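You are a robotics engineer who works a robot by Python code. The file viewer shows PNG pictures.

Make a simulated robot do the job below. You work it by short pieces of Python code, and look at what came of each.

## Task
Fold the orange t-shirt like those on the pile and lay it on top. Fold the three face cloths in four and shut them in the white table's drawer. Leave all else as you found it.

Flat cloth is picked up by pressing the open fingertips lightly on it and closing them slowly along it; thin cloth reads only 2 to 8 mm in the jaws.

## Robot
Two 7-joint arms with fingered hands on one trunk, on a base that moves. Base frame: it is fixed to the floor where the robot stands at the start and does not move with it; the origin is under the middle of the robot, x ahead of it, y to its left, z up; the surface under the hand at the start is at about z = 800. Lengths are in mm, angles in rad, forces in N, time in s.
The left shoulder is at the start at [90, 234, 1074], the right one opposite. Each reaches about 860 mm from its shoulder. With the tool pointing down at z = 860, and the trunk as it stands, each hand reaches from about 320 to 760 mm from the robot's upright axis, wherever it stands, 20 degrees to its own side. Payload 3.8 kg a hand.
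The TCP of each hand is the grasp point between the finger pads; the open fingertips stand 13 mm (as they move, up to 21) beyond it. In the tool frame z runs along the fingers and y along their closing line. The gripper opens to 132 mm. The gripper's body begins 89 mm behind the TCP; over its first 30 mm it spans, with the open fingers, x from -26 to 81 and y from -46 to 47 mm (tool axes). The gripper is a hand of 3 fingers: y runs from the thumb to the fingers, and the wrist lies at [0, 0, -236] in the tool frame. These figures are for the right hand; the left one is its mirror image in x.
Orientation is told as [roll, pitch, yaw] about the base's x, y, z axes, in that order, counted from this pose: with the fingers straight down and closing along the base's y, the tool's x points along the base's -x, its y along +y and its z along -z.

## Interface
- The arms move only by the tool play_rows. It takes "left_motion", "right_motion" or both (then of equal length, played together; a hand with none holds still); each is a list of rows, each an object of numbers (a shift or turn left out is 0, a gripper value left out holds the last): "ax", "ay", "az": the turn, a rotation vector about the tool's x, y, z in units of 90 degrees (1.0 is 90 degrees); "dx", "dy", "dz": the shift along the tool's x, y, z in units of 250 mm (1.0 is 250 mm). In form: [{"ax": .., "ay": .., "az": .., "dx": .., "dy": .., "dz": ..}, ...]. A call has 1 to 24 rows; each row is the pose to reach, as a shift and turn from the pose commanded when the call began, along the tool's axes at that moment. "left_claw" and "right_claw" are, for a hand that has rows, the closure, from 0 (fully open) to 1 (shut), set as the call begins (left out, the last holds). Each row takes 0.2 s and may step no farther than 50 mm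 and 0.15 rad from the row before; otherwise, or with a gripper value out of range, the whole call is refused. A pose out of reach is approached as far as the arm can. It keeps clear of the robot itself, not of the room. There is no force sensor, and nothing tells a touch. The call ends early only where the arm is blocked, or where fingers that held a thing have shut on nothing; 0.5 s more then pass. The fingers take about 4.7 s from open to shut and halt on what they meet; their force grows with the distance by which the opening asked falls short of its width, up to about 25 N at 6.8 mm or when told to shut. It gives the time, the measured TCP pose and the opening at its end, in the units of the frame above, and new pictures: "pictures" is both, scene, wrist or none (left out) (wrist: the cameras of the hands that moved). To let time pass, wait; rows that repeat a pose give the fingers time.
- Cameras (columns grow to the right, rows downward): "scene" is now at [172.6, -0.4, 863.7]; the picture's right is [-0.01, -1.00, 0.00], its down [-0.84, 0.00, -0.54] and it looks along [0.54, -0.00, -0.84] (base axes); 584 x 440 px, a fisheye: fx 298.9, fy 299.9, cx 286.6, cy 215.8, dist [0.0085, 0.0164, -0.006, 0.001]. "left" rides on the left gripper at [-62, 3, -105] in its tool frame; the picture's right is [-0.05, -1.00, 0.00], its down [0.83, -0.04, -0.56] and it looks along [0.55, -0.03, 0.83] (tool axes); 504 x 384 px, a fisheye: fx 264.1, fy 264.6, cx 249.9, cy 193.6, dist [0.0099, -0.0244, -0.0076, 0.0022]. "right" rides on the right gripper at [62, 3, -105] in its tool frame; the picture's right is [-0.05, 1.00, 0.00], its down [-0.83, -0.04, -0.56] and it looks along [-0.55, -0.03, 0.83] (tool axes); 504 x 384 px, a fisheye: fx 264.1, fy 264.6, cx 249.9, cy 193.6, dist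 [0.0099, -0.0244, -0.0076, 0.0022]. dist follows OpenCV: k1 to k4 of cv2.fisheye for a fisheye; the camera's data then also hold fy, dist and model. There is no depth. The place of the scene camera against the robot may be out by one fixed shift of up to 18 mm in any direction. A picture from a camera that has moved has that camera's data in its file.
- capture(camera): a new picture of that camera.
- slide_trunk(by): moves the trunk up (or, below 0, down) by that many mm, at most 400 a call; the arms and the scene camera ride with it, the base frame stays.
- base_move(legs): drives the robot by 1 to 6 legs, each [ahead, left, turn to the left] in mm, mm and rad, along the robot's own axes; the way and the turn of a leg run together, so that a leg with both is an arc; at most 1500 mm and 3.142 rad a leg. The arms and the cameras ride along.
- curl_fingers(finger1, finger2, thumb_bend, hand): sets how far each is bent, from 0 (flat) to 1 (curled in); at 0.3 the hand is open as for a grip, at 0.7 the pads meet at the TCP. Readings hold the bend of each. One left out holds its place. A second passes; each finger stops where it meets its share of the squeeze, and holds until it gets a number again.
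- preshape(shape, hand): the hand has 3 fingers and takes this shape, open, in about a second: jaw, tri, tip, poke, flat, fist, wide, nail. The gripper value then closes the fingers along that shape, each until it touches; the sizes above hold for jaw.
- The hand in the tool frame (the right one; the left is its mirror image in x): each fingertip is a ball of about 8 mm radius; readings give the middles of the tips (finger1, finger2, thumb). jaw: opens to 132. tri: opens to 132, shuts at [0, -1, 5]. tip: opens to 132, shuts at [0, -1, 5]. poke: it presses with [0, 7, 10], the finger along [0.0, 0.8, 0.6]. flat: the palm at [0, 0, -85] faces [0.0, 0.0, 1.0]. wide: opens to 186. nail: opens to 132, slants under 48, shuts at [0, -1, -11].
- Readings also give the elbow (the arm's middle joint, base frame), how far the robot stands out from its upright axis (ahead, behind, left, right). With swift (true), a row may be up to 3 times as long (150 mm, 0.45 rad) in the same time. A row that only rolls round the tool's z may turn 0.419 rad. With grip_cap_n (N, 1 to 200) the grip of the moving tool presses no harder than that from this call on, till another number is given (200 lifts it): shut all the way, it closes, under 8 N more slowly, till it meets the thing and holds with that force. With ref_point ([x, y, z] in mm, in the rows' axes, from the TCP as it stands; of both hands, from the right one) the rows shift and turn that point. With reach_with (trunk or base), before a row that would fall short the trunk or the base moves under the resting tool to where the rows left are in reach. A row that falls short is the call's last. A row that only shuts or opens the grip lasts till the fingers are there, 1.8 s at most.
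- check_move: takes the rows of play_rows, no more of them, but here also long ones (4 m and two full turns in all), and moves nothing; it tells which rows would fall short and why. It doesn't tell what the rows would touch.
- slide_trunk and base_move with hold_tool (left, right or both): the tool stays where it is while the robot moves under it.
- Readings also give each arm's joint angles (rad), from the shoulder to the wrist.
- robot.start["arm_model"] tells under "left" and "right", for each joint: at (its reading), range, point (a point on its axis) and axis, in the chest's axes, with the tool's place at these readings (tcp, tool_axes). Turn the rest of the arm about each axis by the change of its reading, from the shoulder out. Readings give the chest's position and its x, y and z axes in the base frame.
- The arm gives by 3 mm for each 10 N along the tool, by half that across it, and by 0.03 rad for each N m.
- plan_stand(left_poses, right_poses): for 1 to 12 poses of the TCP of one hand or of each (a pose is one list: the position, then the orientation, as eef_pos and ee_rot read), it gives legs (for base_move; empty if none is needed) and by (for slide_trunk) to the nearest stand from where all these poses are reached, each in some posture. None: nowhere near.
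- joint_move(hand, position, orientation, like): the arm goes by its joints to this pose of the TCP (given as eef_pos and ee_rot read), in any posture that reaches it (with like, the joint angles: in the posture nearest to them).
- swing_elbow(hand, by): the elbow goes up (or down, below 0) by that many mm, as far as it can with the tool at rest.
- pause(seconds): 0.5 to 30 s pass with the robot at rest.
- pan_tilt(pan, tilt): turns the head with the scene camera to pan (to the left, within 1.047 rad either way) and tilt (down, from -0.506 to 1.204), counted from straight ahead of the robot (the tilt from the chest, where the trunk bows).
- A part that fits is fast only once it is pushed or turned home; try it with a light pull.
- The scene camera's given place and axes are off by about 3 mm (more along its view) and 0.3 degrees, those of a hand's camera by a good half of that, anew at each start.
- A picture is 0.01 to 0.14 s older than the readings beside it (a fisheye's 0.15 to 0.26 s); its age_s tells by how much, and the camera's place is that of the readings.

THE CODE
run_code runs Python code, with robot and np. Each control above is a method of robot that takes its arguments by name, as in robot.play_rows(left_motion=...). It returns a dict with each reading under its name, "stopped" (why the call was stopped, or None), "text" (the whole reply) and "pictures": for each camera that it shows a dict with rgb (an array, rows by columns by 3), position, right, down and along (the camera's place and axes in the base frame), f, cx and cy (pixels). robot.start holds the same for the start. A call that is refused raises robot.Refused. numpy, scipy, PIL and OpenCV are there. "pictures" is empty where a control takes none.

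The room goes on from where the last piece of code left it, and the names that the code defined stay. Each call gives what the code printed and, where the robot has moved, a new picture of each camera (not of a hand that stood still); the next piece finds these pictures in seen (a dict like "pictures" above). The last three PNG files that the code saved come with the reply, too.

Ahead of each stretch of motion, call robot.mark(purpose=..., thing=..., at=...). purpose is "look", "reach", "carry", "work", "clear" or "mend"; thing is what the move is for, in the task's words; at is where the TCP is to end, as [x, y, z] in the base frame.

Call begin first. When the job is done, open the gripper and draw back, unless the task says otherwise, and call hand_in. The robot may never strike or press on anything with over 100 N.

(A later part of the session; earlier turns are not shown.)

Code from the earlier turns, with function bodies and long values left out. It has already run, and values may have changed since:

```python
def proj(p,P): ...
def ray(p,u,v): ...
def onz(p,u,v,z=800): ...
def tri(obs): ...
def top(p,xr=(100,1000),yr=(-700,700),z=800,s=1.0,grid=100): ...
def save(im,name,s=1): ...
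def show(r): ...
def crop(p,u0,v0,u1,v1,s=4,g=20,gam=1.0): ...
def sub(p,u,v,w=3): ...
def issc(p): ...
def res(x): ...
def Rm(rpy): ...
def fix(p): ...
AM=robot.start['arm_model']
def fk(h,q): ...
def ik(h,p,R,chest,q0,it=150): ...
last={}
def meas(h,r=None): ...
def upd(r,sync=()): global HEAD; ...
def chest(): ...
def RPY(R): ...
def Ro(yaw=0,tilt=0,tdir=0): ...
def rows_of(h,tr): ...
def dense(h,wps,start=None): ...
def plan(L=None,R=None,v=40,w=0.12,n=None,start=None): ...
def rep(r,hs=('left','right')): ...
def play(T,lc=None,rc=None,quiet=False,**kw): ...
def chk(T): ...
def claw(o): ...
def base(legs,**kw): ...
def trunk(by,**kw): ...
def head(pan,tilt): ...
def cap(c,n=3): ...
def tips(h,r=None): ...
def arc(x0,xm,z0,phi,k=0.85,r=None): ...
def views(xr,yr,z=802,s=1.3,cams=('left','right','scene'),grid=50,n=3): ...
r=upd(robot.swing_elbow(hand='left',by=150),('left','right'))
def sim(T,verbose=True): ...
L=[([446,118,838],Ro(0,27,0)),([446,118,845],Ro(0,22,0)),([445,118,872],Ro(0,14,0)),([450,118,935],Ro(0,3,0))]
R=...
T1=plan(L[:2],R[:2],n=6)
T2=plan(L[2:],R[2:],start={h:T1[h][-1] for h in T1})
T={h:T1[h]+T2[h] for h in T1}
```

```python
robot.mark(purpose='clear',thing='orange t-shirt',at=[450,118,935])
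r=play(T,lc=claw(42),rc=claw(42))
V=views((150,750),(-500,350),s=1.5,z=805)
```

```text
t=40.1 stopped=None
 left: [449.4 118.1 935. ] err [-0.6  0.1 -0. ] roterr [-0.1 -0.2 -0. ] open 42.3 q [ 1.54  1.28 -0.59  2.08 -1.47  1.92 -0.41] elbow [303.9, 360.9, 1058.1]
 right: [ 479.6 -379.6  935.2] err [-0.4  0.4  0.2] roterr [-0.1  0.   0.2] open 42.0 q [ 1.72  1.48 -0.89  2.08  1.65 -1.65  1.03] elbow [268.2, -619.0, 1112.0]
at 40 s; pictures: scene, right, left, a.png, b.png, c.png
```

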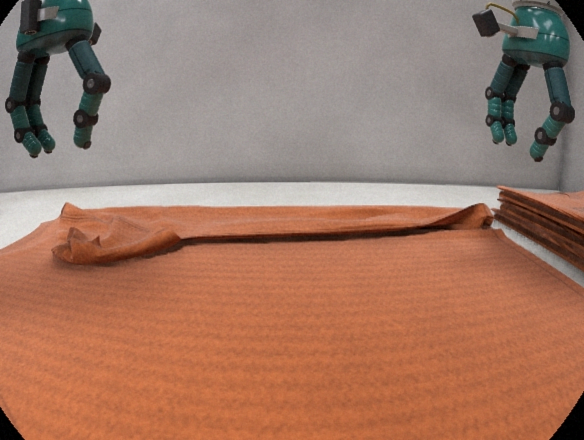

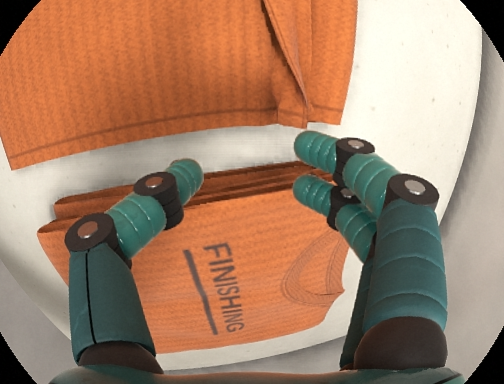

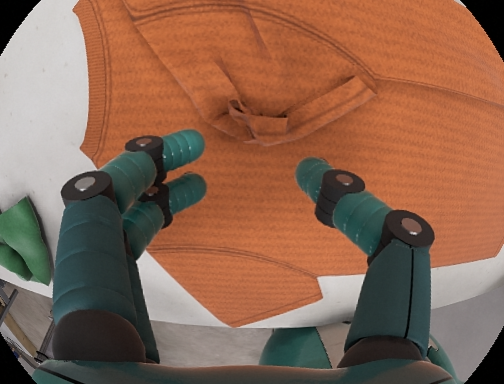

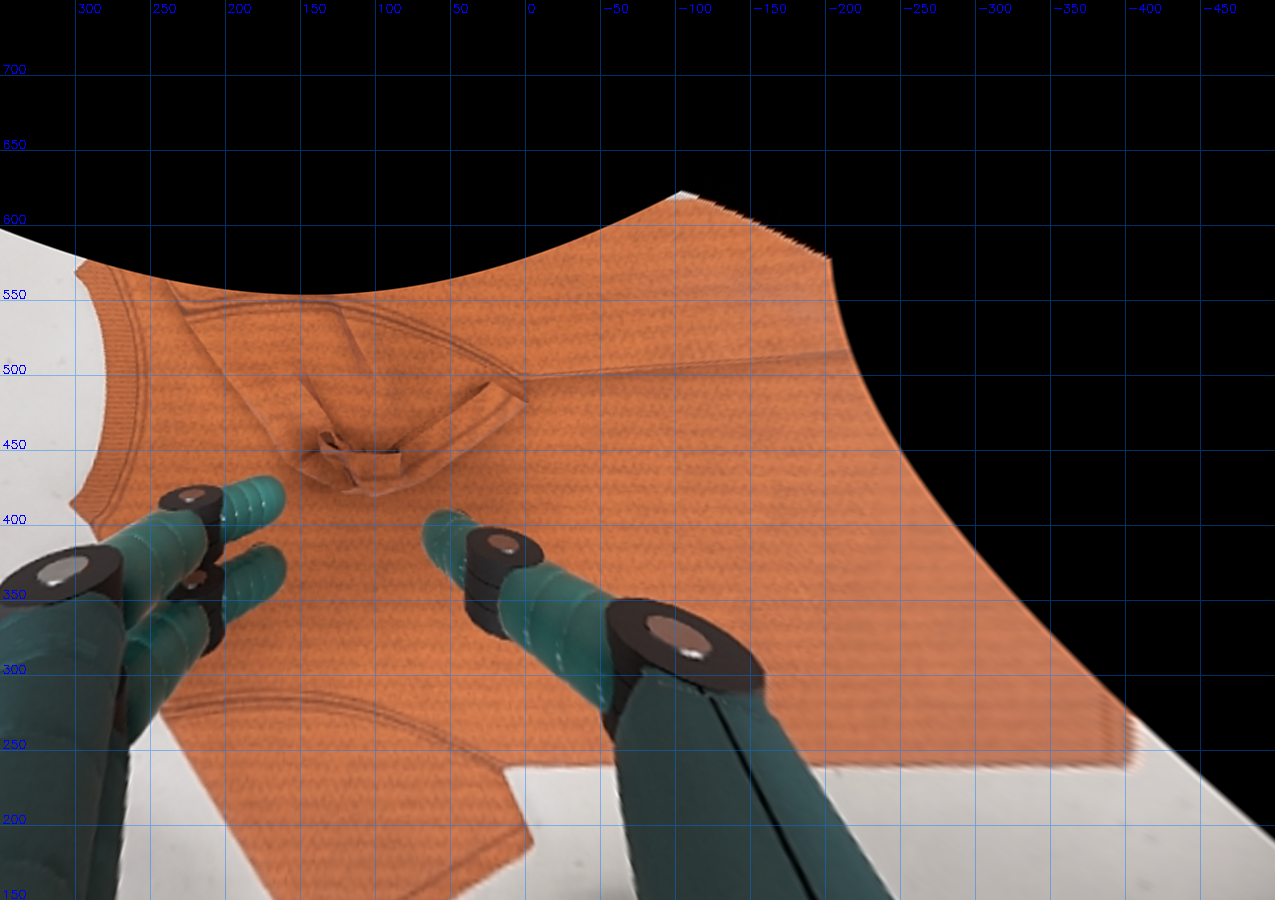

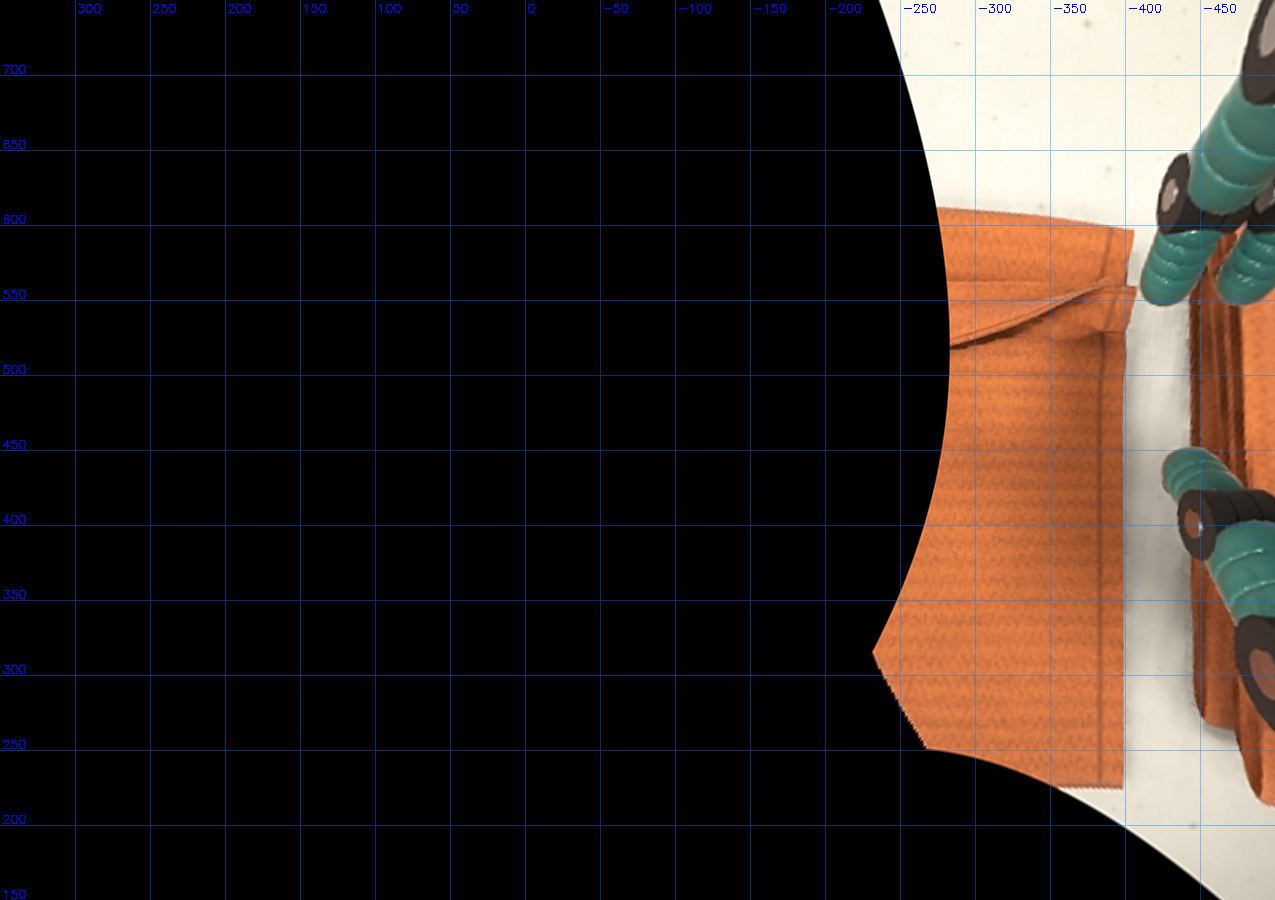

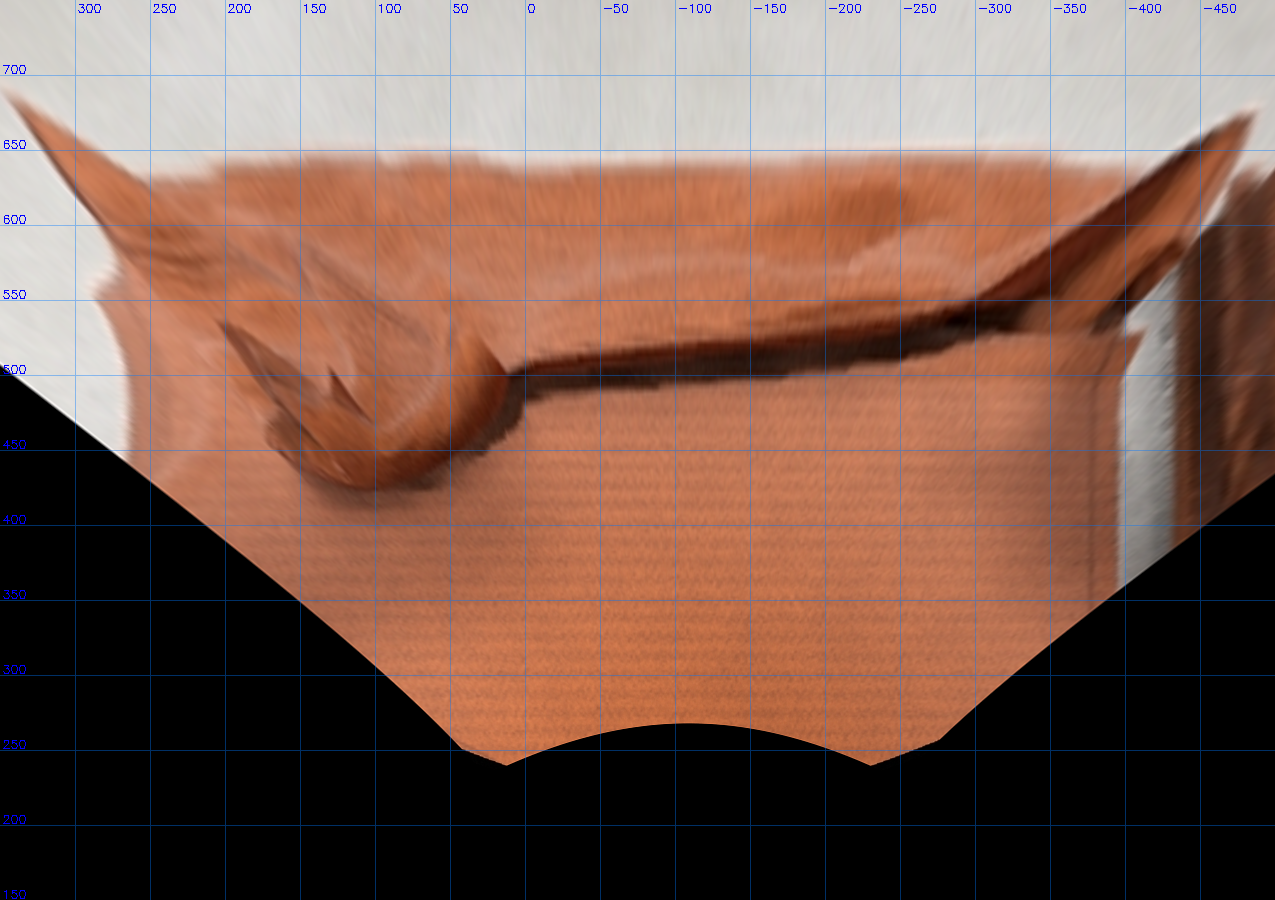

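```python
V={c:cap(c,6) for c in ('left','right','scene')}
save(np.vstack([crop(V['scene'],20,185,220,285,6,gam=0.8),crop(V['scene'],360,175,560,275,6,gam=0.8)]),'a.png')
save(crop(V['right'],220,0,380,150,6,gam=0.9),'b.png')
save(crop(V['left'],60,0,400,170,4,gam=0.9),'c.png')
```

```text
at 40 s; pictures: a.png, b.png, c.png
```

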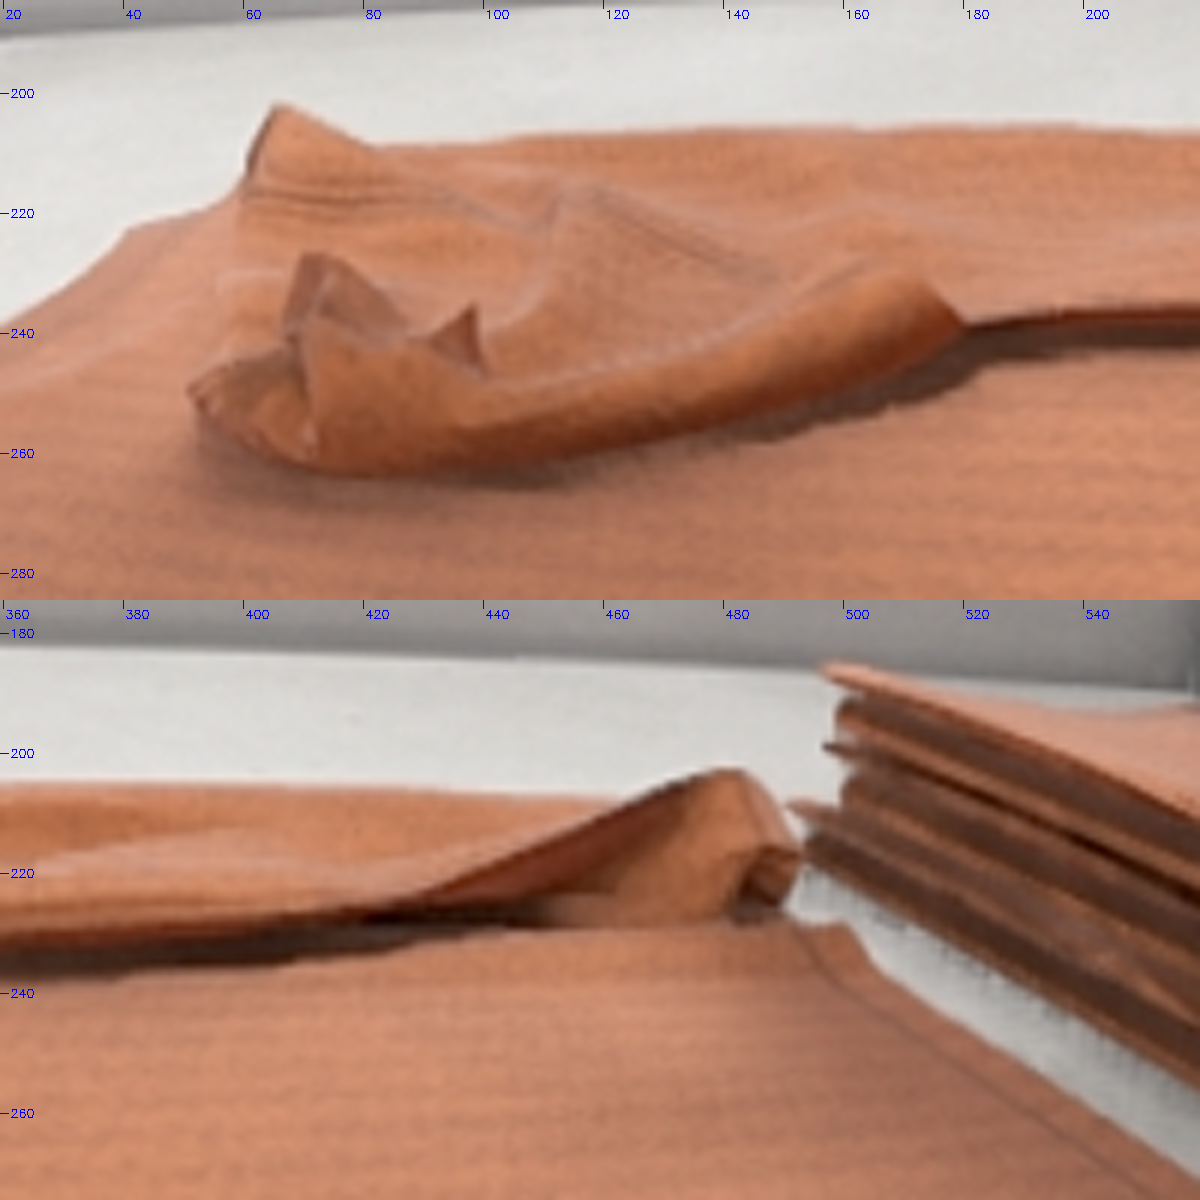

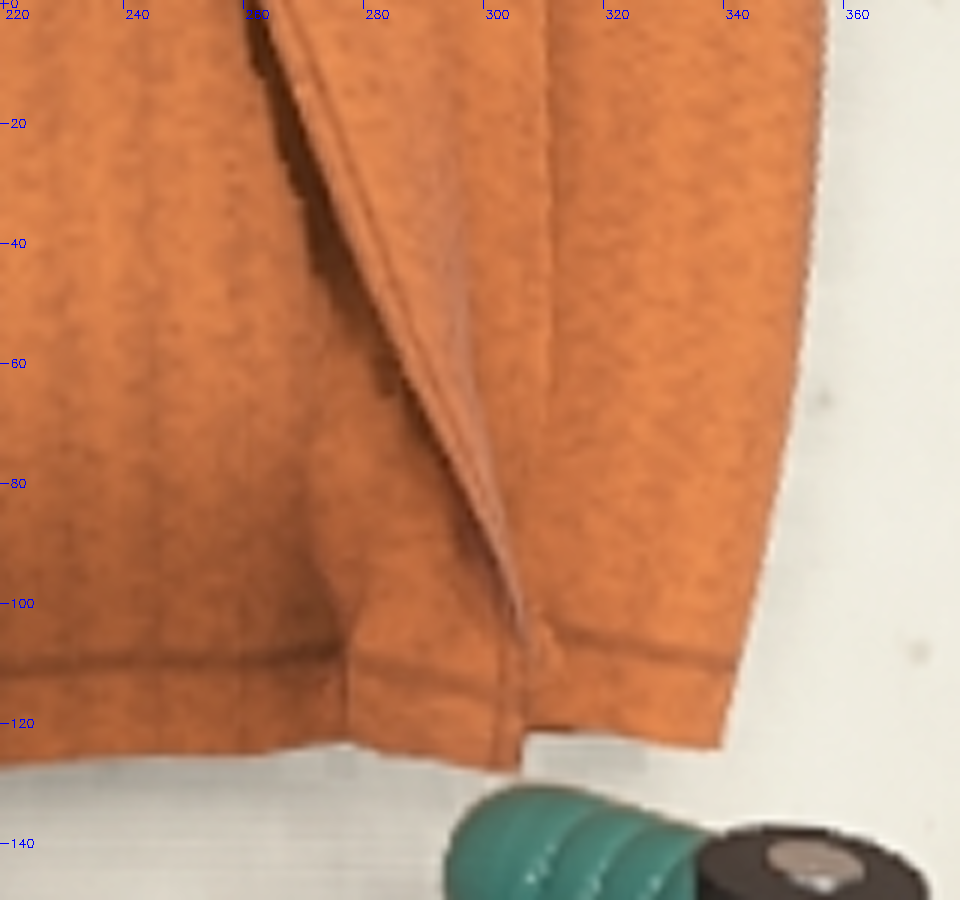

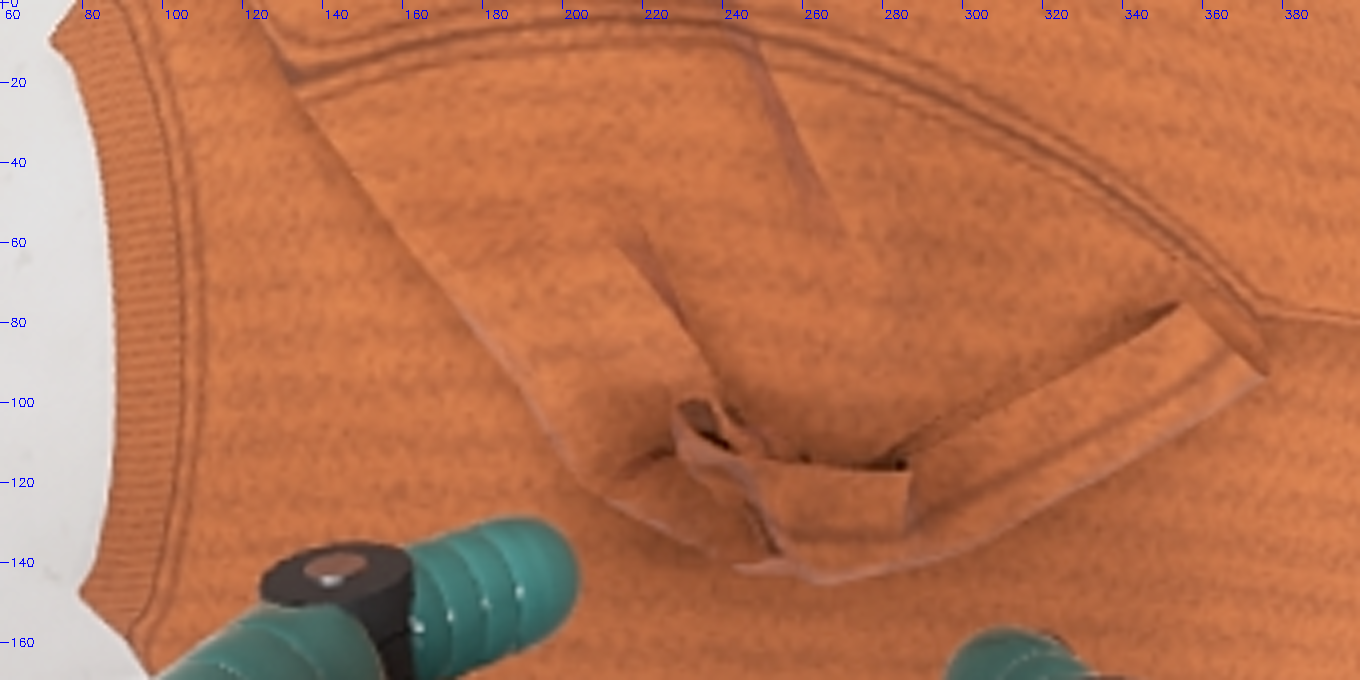

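```python
robot.mark(purpose='work',thing='orange t-shirt: smooth the curled sleeve tip and hem corner',at=[495,105,816])
RL=Ro(90,2,180); RR=Ro(-90,1,180)
L=[([505,108,880],Ro(80,2,180)),([502,107,835],RL),([497,107,816],RL)]
R=[([570,-380,885],RR),([581,-380,838],RR),([577,-380,817],RR)]
T1=plan(L[:2],R[:2]); T2=plan(L[2:],R[2:],start={h:T1[h][-1] for h in T1},n=4)
T={h:T1[h]+T2[h] for h in T1}; print(len(T['left']),sim(T))
r=play(T,lc=claw(6),rc=claw(4)); print(tips('left'),tips('right'))
```

```text
left err 0.3 margins [1.36 1.29 1.8  0.44 1.16 0.06 2.  ] q4 1.82 2.07 elbow z 1001
right err 0.3 margins [1.2  1.09 1.51 0.44 1.21 0.27 1.98] q4 1.49 2.07 elbow z 1046
21 True
t=44.8 stopped=None
 left: [497.2 106.4 818. ] err [ 0.2 -0.6  2. ] roterr [-0.2 -0.3 -0.1] open 6.4 q [ 1.56  1.2  -0.97  1.87 -1.61  1.64  1.01] elbow [321.0, 343.0, 1038.2]
 right: [ 577.4 -379.5  819.7] err [0.4 0.5 2.7] roterr [ 0.2 -0.4 -0.1] open 3.6 q [ 1.66  1.14 -1.05  1.51  1.52 -1.61  0.73] elbow [339.1, -557.2, 1047.0]
[[486.074 118.906 813.195]
 [486.235  93.806 813.464]
 [508.785 106.967 813.949]] [[ 587.37  -367.9    814.147]
 [ 586.026 -391.5    814.865]
 [ 566.559 -379.36   815.609]]
at 45 s; pictures: scene, right, left
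```

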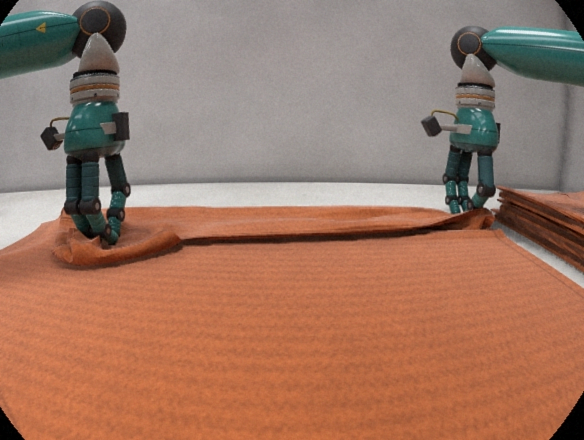

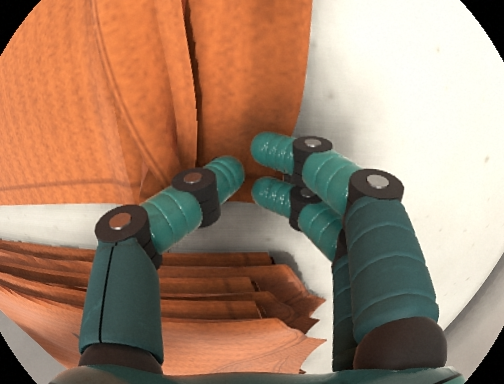

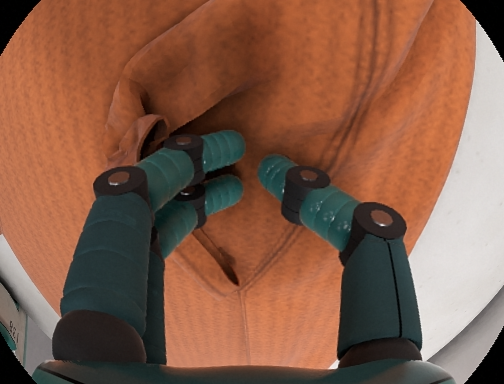

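```python
TL=[];TR=[]
for i in range(1,21):
    ol=min(116,6+5.6*i); orr=min(82,4+5.6*i)
    TL.append((np.array([497-(ol-6)/2,107,816.5+(ol-6)/2*np.sin(np.radians(2))]),RL))
    TR.append((np.array([577-(orr-4)/2,-380,818+(orr-4)/2*np.sin(np.radians(1))]),RR))
T=dict(left=TL,right=TR); print(sim(T))
r=play(T,lc=claw(116),rc=claw(82)); print(tips('left'),tips('right'))
```

```text
left err 0.0 margins [1.41 1.27 1.59 0.42 1.25 0.36 1.86] q4 1.87 2.09 elbow z 1038
right err 0.1 margins [1.31 1.34 1.51 0.82 1.32 0.39 2.17] q4 1.52 1.69 elbow z 1047
True
t=49.1 stopped=None
 left: [442.1 106.8 819.2] err [ 0.1   -0.2    0.781] roterr [-0.1 -0.3 -0.2] open 80.1 q [ 1.5   1.3  -0.94  2.09 -1.59  1.62  1.14] elbow [298.1, 365.0, 1044.9]
 right: [ 538.3 -380.   819.4] err [0.3   0.    0.719] roterr [ 0.2 -0.2 -0. ] open 82.3 q [ 1.6   1.23 -1.02  1.7   1.54 -1.6   0.83] elbow [319.0, -580.1, 1050.0]
[[394.694 119.171 814.797]
 [395.015  94.571 815.334]
 [492.269 106.599 814.093]] [[ 587.329 -367.993  813.849]
 [ 587.12  -391.692  813.481]
 [ 488.853 -380.081  816.392]]
at 49 s; pictures: scene, right, left
```

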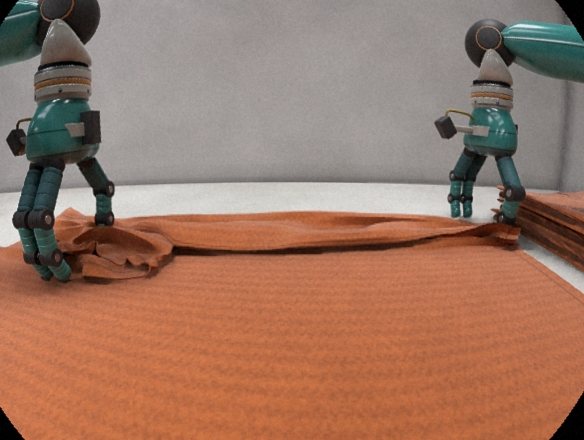

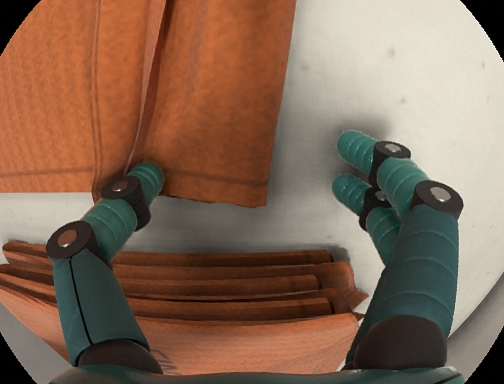

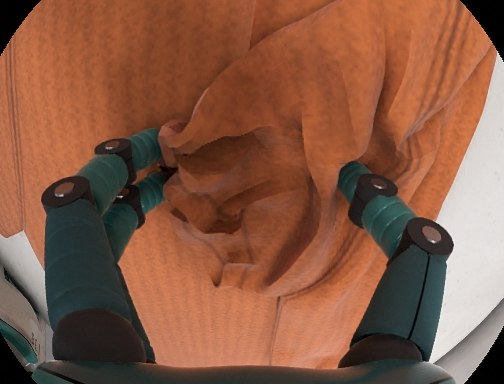

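```python
robot.mark(purpose='clear',thing='orange t-shirt',at=[470,107,960])
L=[([445,107,850],RL),([480,110,965],Ro(90,0))]
R=[([538,-380,850],RR),([520,-350,965],Ro(-90,0))]
T=plan(L,R,v=30); print(sim(T))
r=play(T,lc=claw(70))
V=views((150,750),(-500,350),s=1.5,z=805)
```

```text
left err 0.2 margins [1.17 1.25 1.63 0.42 1.3  0.12 1.86] q4 1.89 2.09 elbow z 1049
right err 0.2 margins [1.1  1.31 1.55 0.79 1.15 0.14 2.05] q4 1.7 1.72 elbow z 1054
True
t=50.5 stopped=stopped in row 5 (left hand): the held thing left the tool; the commanded pose is now the measured one
 left: [460.5 108.5 919.6] err [-19.5  -1.5 -45.4] roterr [-0.3  0.8 -0.1] open 66.4 q [ 1.71  1.32 -0.87  2.   -1.4   1.78  1.11] elbow [309.0, 356.1, 1089.2]
 right: [ 530.1 -368.   919.2] err [ 10.1 -18.  -45.8] roterr [ 0.3  0.2 -0. ] open 82.3 q [ 1.78  1.26 -0.96  1.72  1.66 -1.78  0.88] elbow [323.0, -575.0, 1092.1]
time: 50.5
left_eef_pos: [460.5, 108.5, 919.6]
left_ee_rot: [0.014, 0.006, 1.569]
left_opening: 66.4
left_shape: jaw
left_bend: [0.5, 0.5, 0.5]
left_fingertips: [[-11.9, 41.4, 5.3], [12.7, 41.4, 5.5], [-0.3, -43.2, 4.3]]
left_joint angles: [1.712, 1.319, -0.874, 2.0, -1.405, 1.785, 1.11]
left_elbow: [309.0, 356.1, 1089.2]
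right_eef_pos: [530.1, -368.0, 919.2]
right_ee_rot: [-0.003, 0.005, -1.571]
right_opening: 82.3
right_shape: jaw
right_bend: [0.45, 0.45, 0.45]
right_fingertips: [[12.0, 49.1, 4.9], [-11.7, 48.9, 5.2], [-0.1, -49.4, 3.7]]
right_joint angles: [1.78, 1.26, -0.965, 1.716, 1.663,
Traceback (most recent call last):
  File "code26", line 6, in <module>
    r=play(T,lc=claw(70))
  File "code9", line 63, in play
    raise RuntimeError('stopped')
RuntimeError: stopped
at 51 s; pictures: scene, right, left
```

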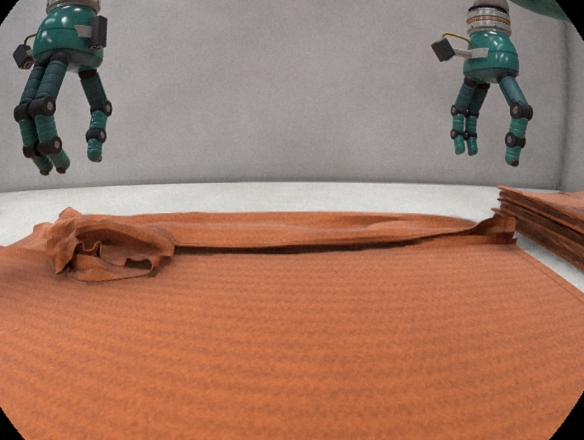

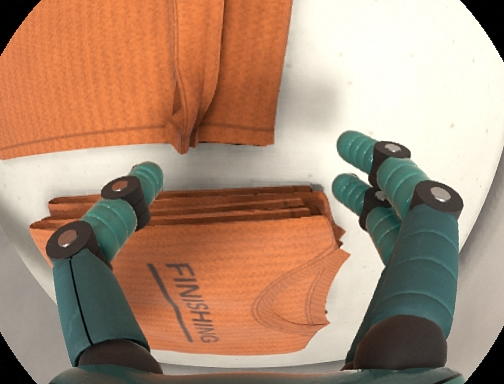

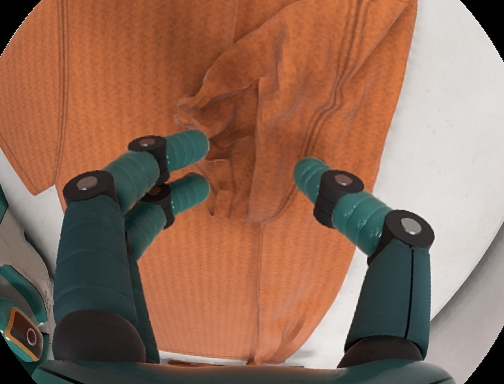

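```python
robot.mark(purpose='look',thing='orange t-shirt',at=[460,108,1035])
r=trunk(115); print(r['left_fingertips'],r['left_bend'])
head(0.15,0.65)
V=views((50,750),(-500,400),s=1.4,z=803)
```

```text
stopped:None | time:52.5 | left_eef_pos:[461.5, 108.1, 1032.0] | left_ee_rot:[0.016, 0.005, 1.567] | left_opening:69.4 | right_eef_pos:[530.4, -368.6, 1030.7] | right_ee_rot:[-0.012, 0.003, -1.569] | right_opening:82.3 | robot x, y, heading:[2.1, -118.1, -0.005] | chest position:[-17.0, -117.5, 1183.5] | trunk travel left (down, up):[-481.0, 0.0]
[[-11.9, 43.1, 4.7], [11.6, 43.5, 4.8], [-0.5, -44.4, 4.1]] [0.49, 0.49, 0.49]
at 54 s; pictures: scene, right, left, a.png, b.png, c.png
```

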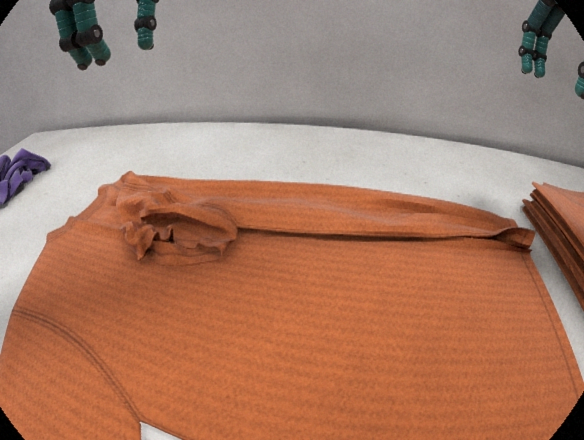

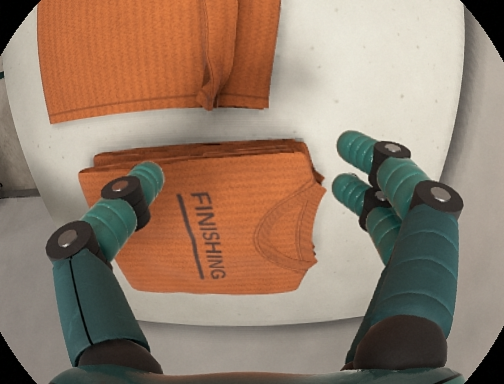

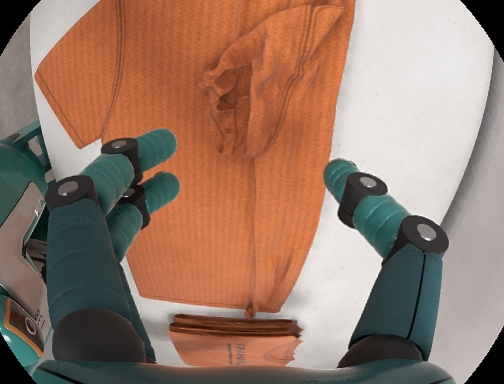

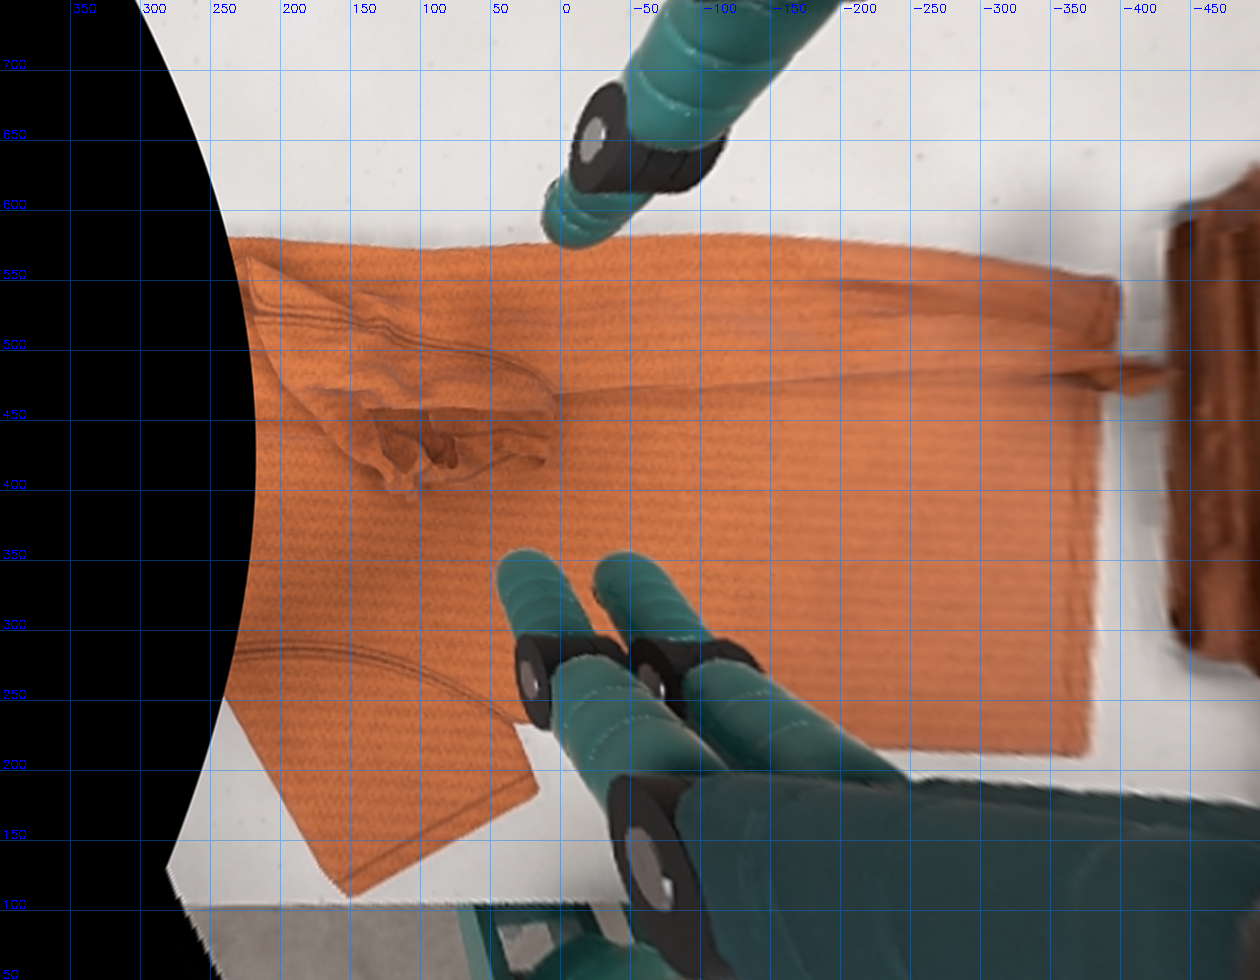

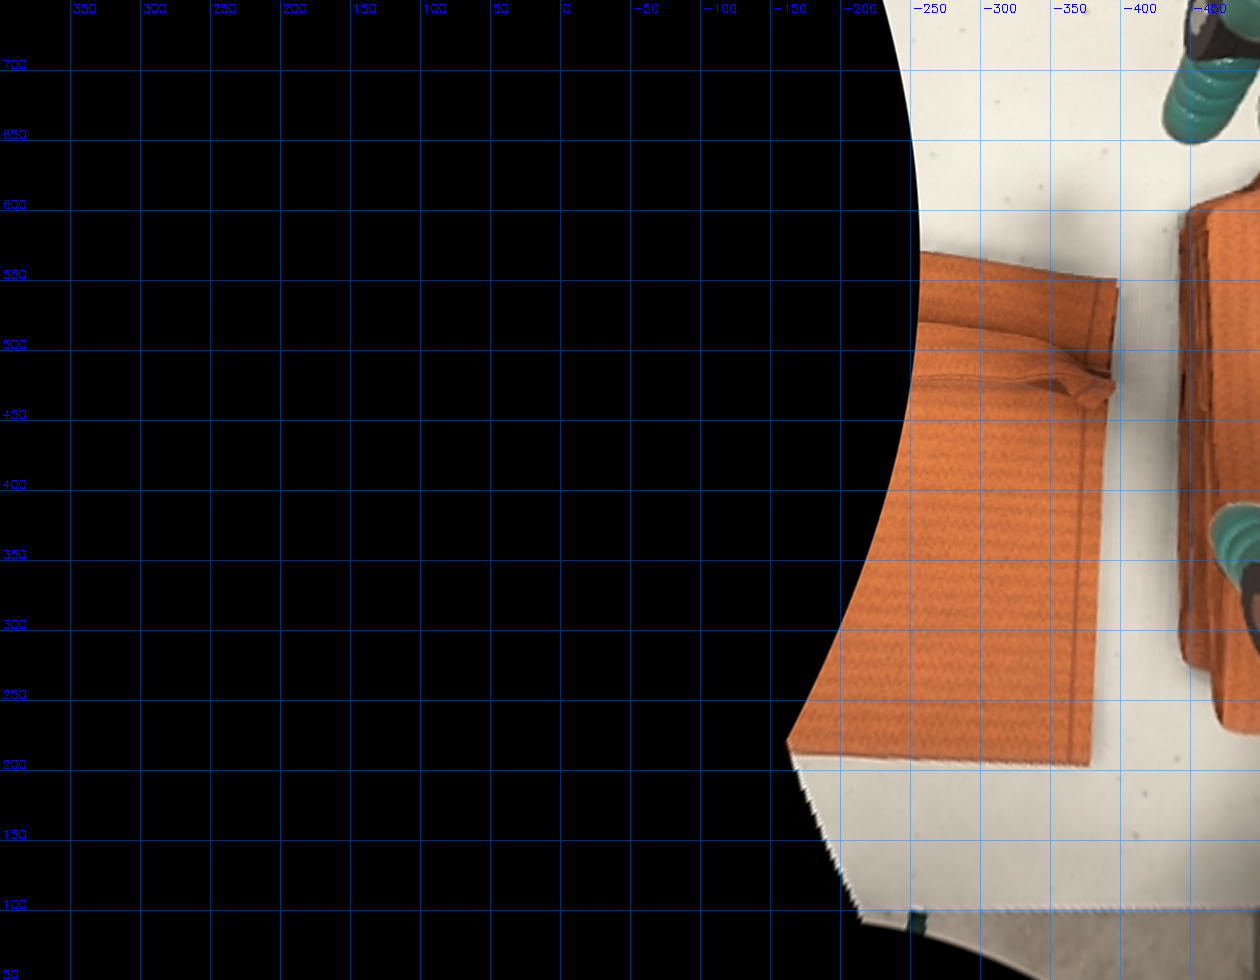

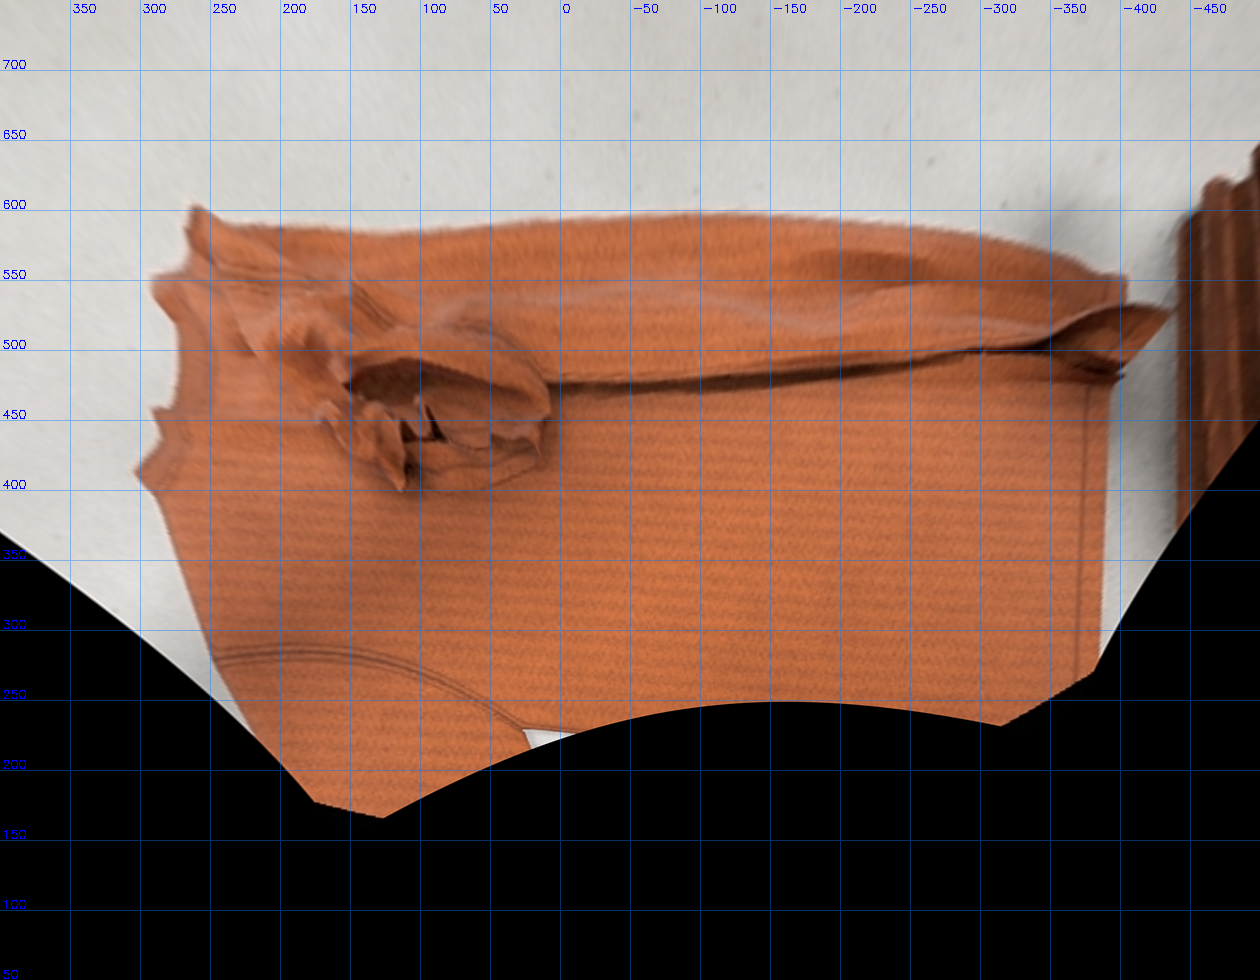

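```python
V={c:cap(c,8) for c in ('left','right','scene')}
save(crop(V['scene'],40,160,260,280,6,gam=0.8),'a.png')
save(crop(V['left'],170,0,370,180,6,gam=0.9),'b.png')
save(np.hstack([crop(V['right'],170,30,290,130,6,gam=0.9),crop(V['scene'],450,180,570,280,6,gam=0.8)]),'c.png')
```

```text
at 54 s; pictures: a.png, b.png, c.png
```

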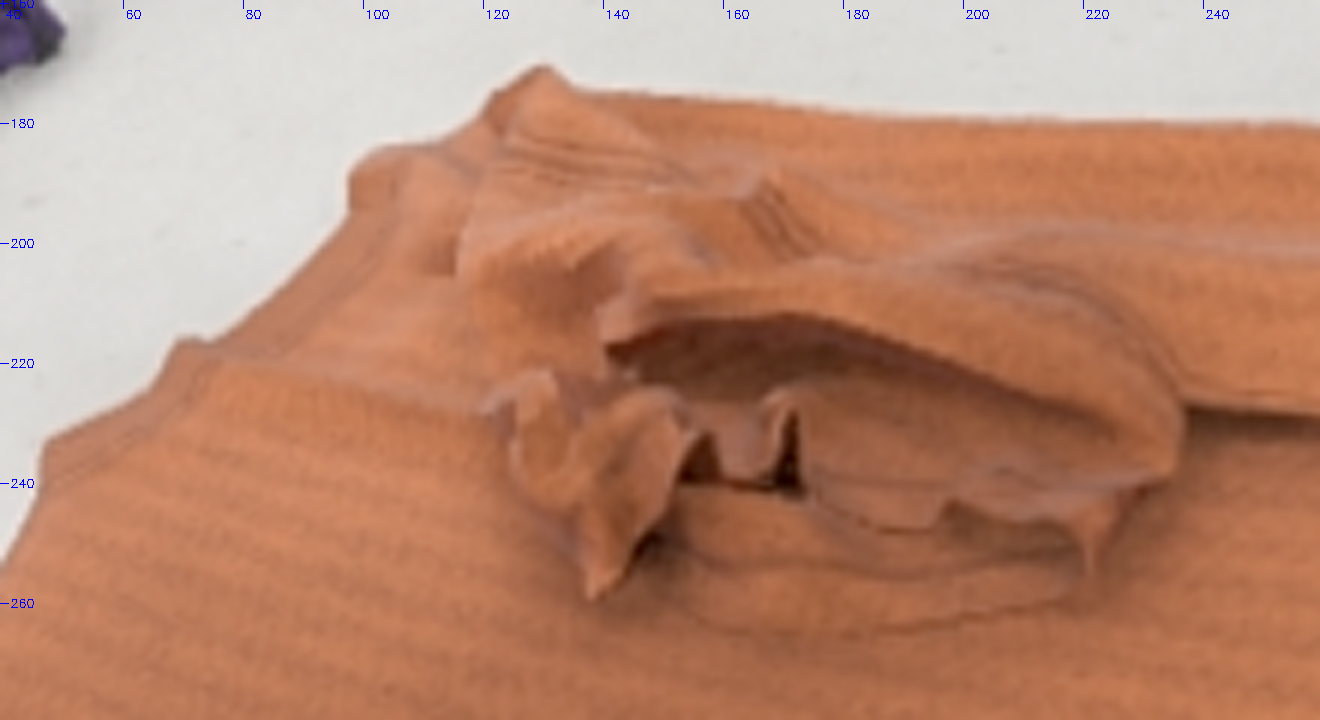

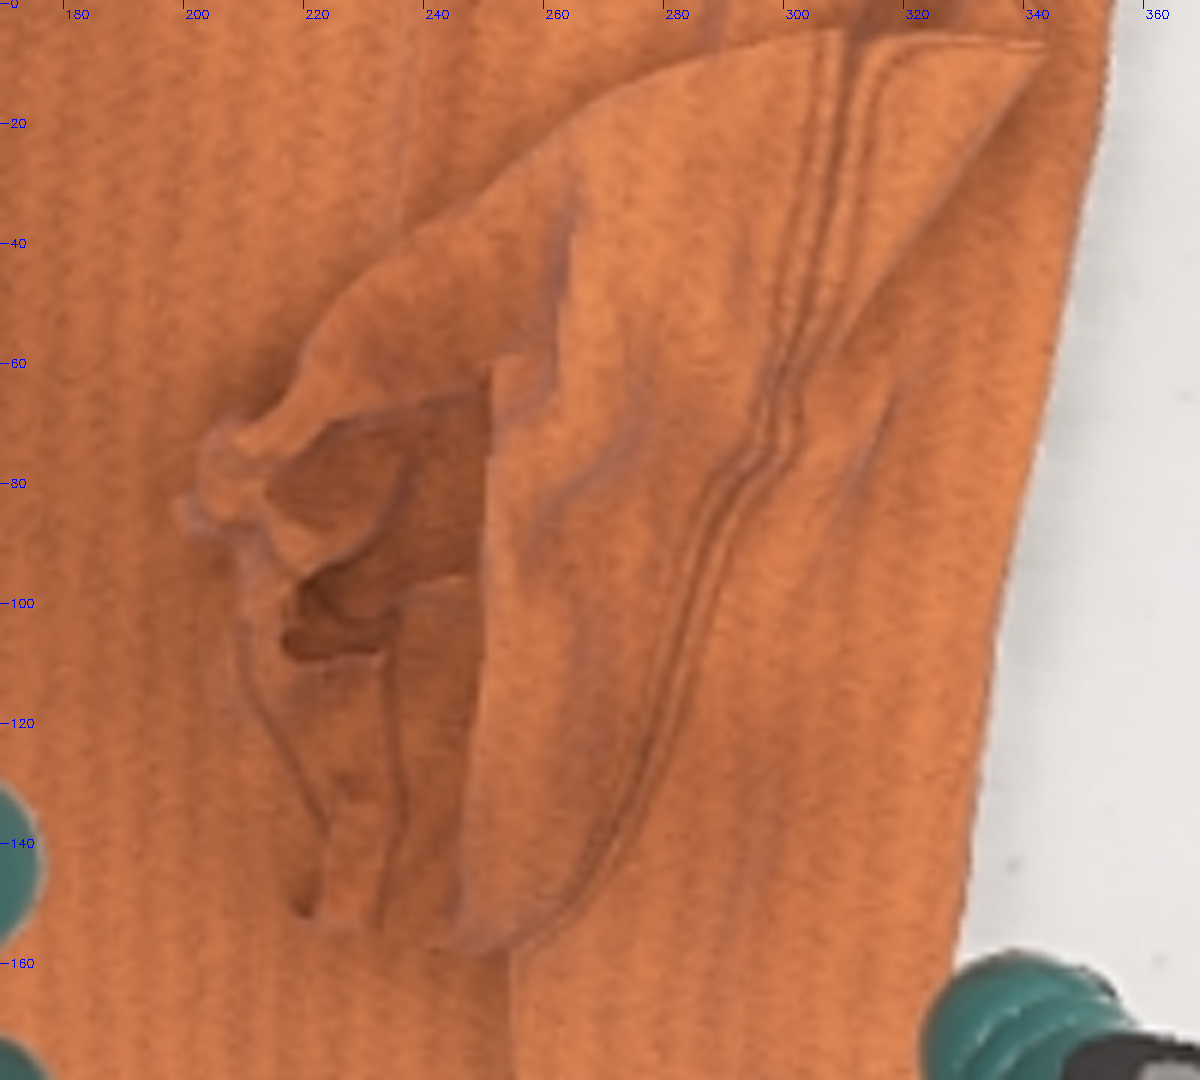

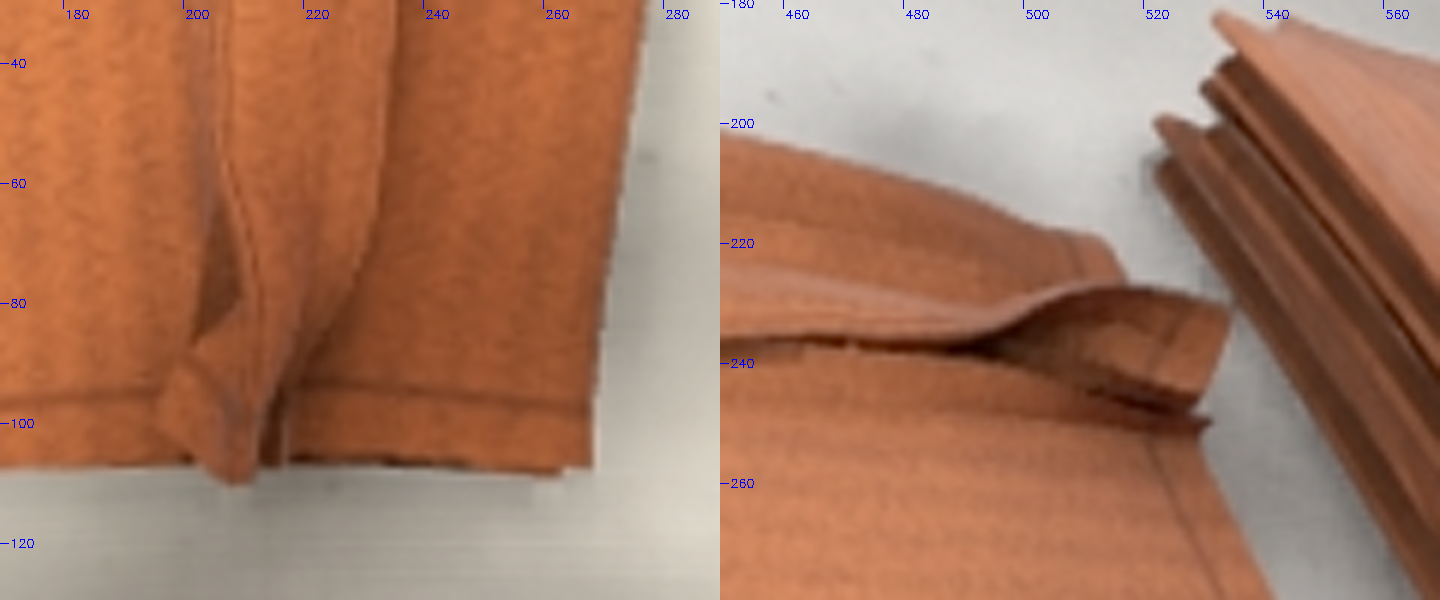

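```python
S,Lc,Rc=V['scene'],V['left'],V['right']
for n,o in dict(A=[(S,138.5,259.5),(Lc,199,84)],B=[(S,130,221),(Lc,207,70)],C=[(S,148,224),(Lc,217,94)],hem=[(S,534,230),(Rc,210,110)],e=[(S,515,227),(Rc,211,88)],lo=[(S,528,248),(Rc,199,106)]).items(): print(n,*tri(o))
robot.mark(purpose='mend',thing='orange t-shirt: take the far sleeve tip and hem corner again',at=[408,114,835])
RL=Ro(0,15,0); RR=Ro(-90,0)
T=plan(L=[([420,114,930],Ro(20,10,0)),([402,114,865],RL)],R=[([490,-368,930],RR),([478,-368,868],RR)])
print(len(T['left']),sim(T))
r=play(T,lc=claw(48),rc=claw(36))
```

```text
A [394.224 108.578 808.181] [0.2404167187533076, 0.24041671875348433]
B [414.739 126.942 843.977] [6.408598851295245, 6.4085988512953]
C [422.115 101.472 838.847] [1.6952743863987632, 1.6952743863987079]
hem [ 481.69  -386.836  837.458] [0.2447766795291749, 0.24477667952923093]
e [ 486.631 -358.853  835.153] [2.6403344582696606, 2.6403344582696593]
lo [ 466.798 -383.019  817.474] [3.3858053629781883, 3.3858053629781573]
left err 0.2 margins [1.58 1.36 1.46 0.31 0.78 0.21 2.08] q4 1.74 2.2 elbow z 1136
right err 0.3 margins [1.61 1.31 1.72 0.87 1.44 0.1  2.2 ] q4 1.39 1.64 elbow z 1091
17 True
t=57.6 stopped=None
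 left: [401.  114.6 867.2] err [-1.   0.6  2.2] roterr [0.1 0.1 0.2] open 48.2 q [ 1.06  1.22 -1.14  2.21 -2.07  1.35 -0.3 ] elbow [213.2, 380.0, 1143.9]
 right: [ 478.7 -367.   870.6] err [0.7 1.  2.6] roterr [ 0.2 -0.6  0.1] open 37.0 q [ 1.09  1.   -0.96  1.66  1.33 -1.56  0.83] elbow [255.0, -568.9, 1114.1]
at 58 s; pictures: scene, right, left
```

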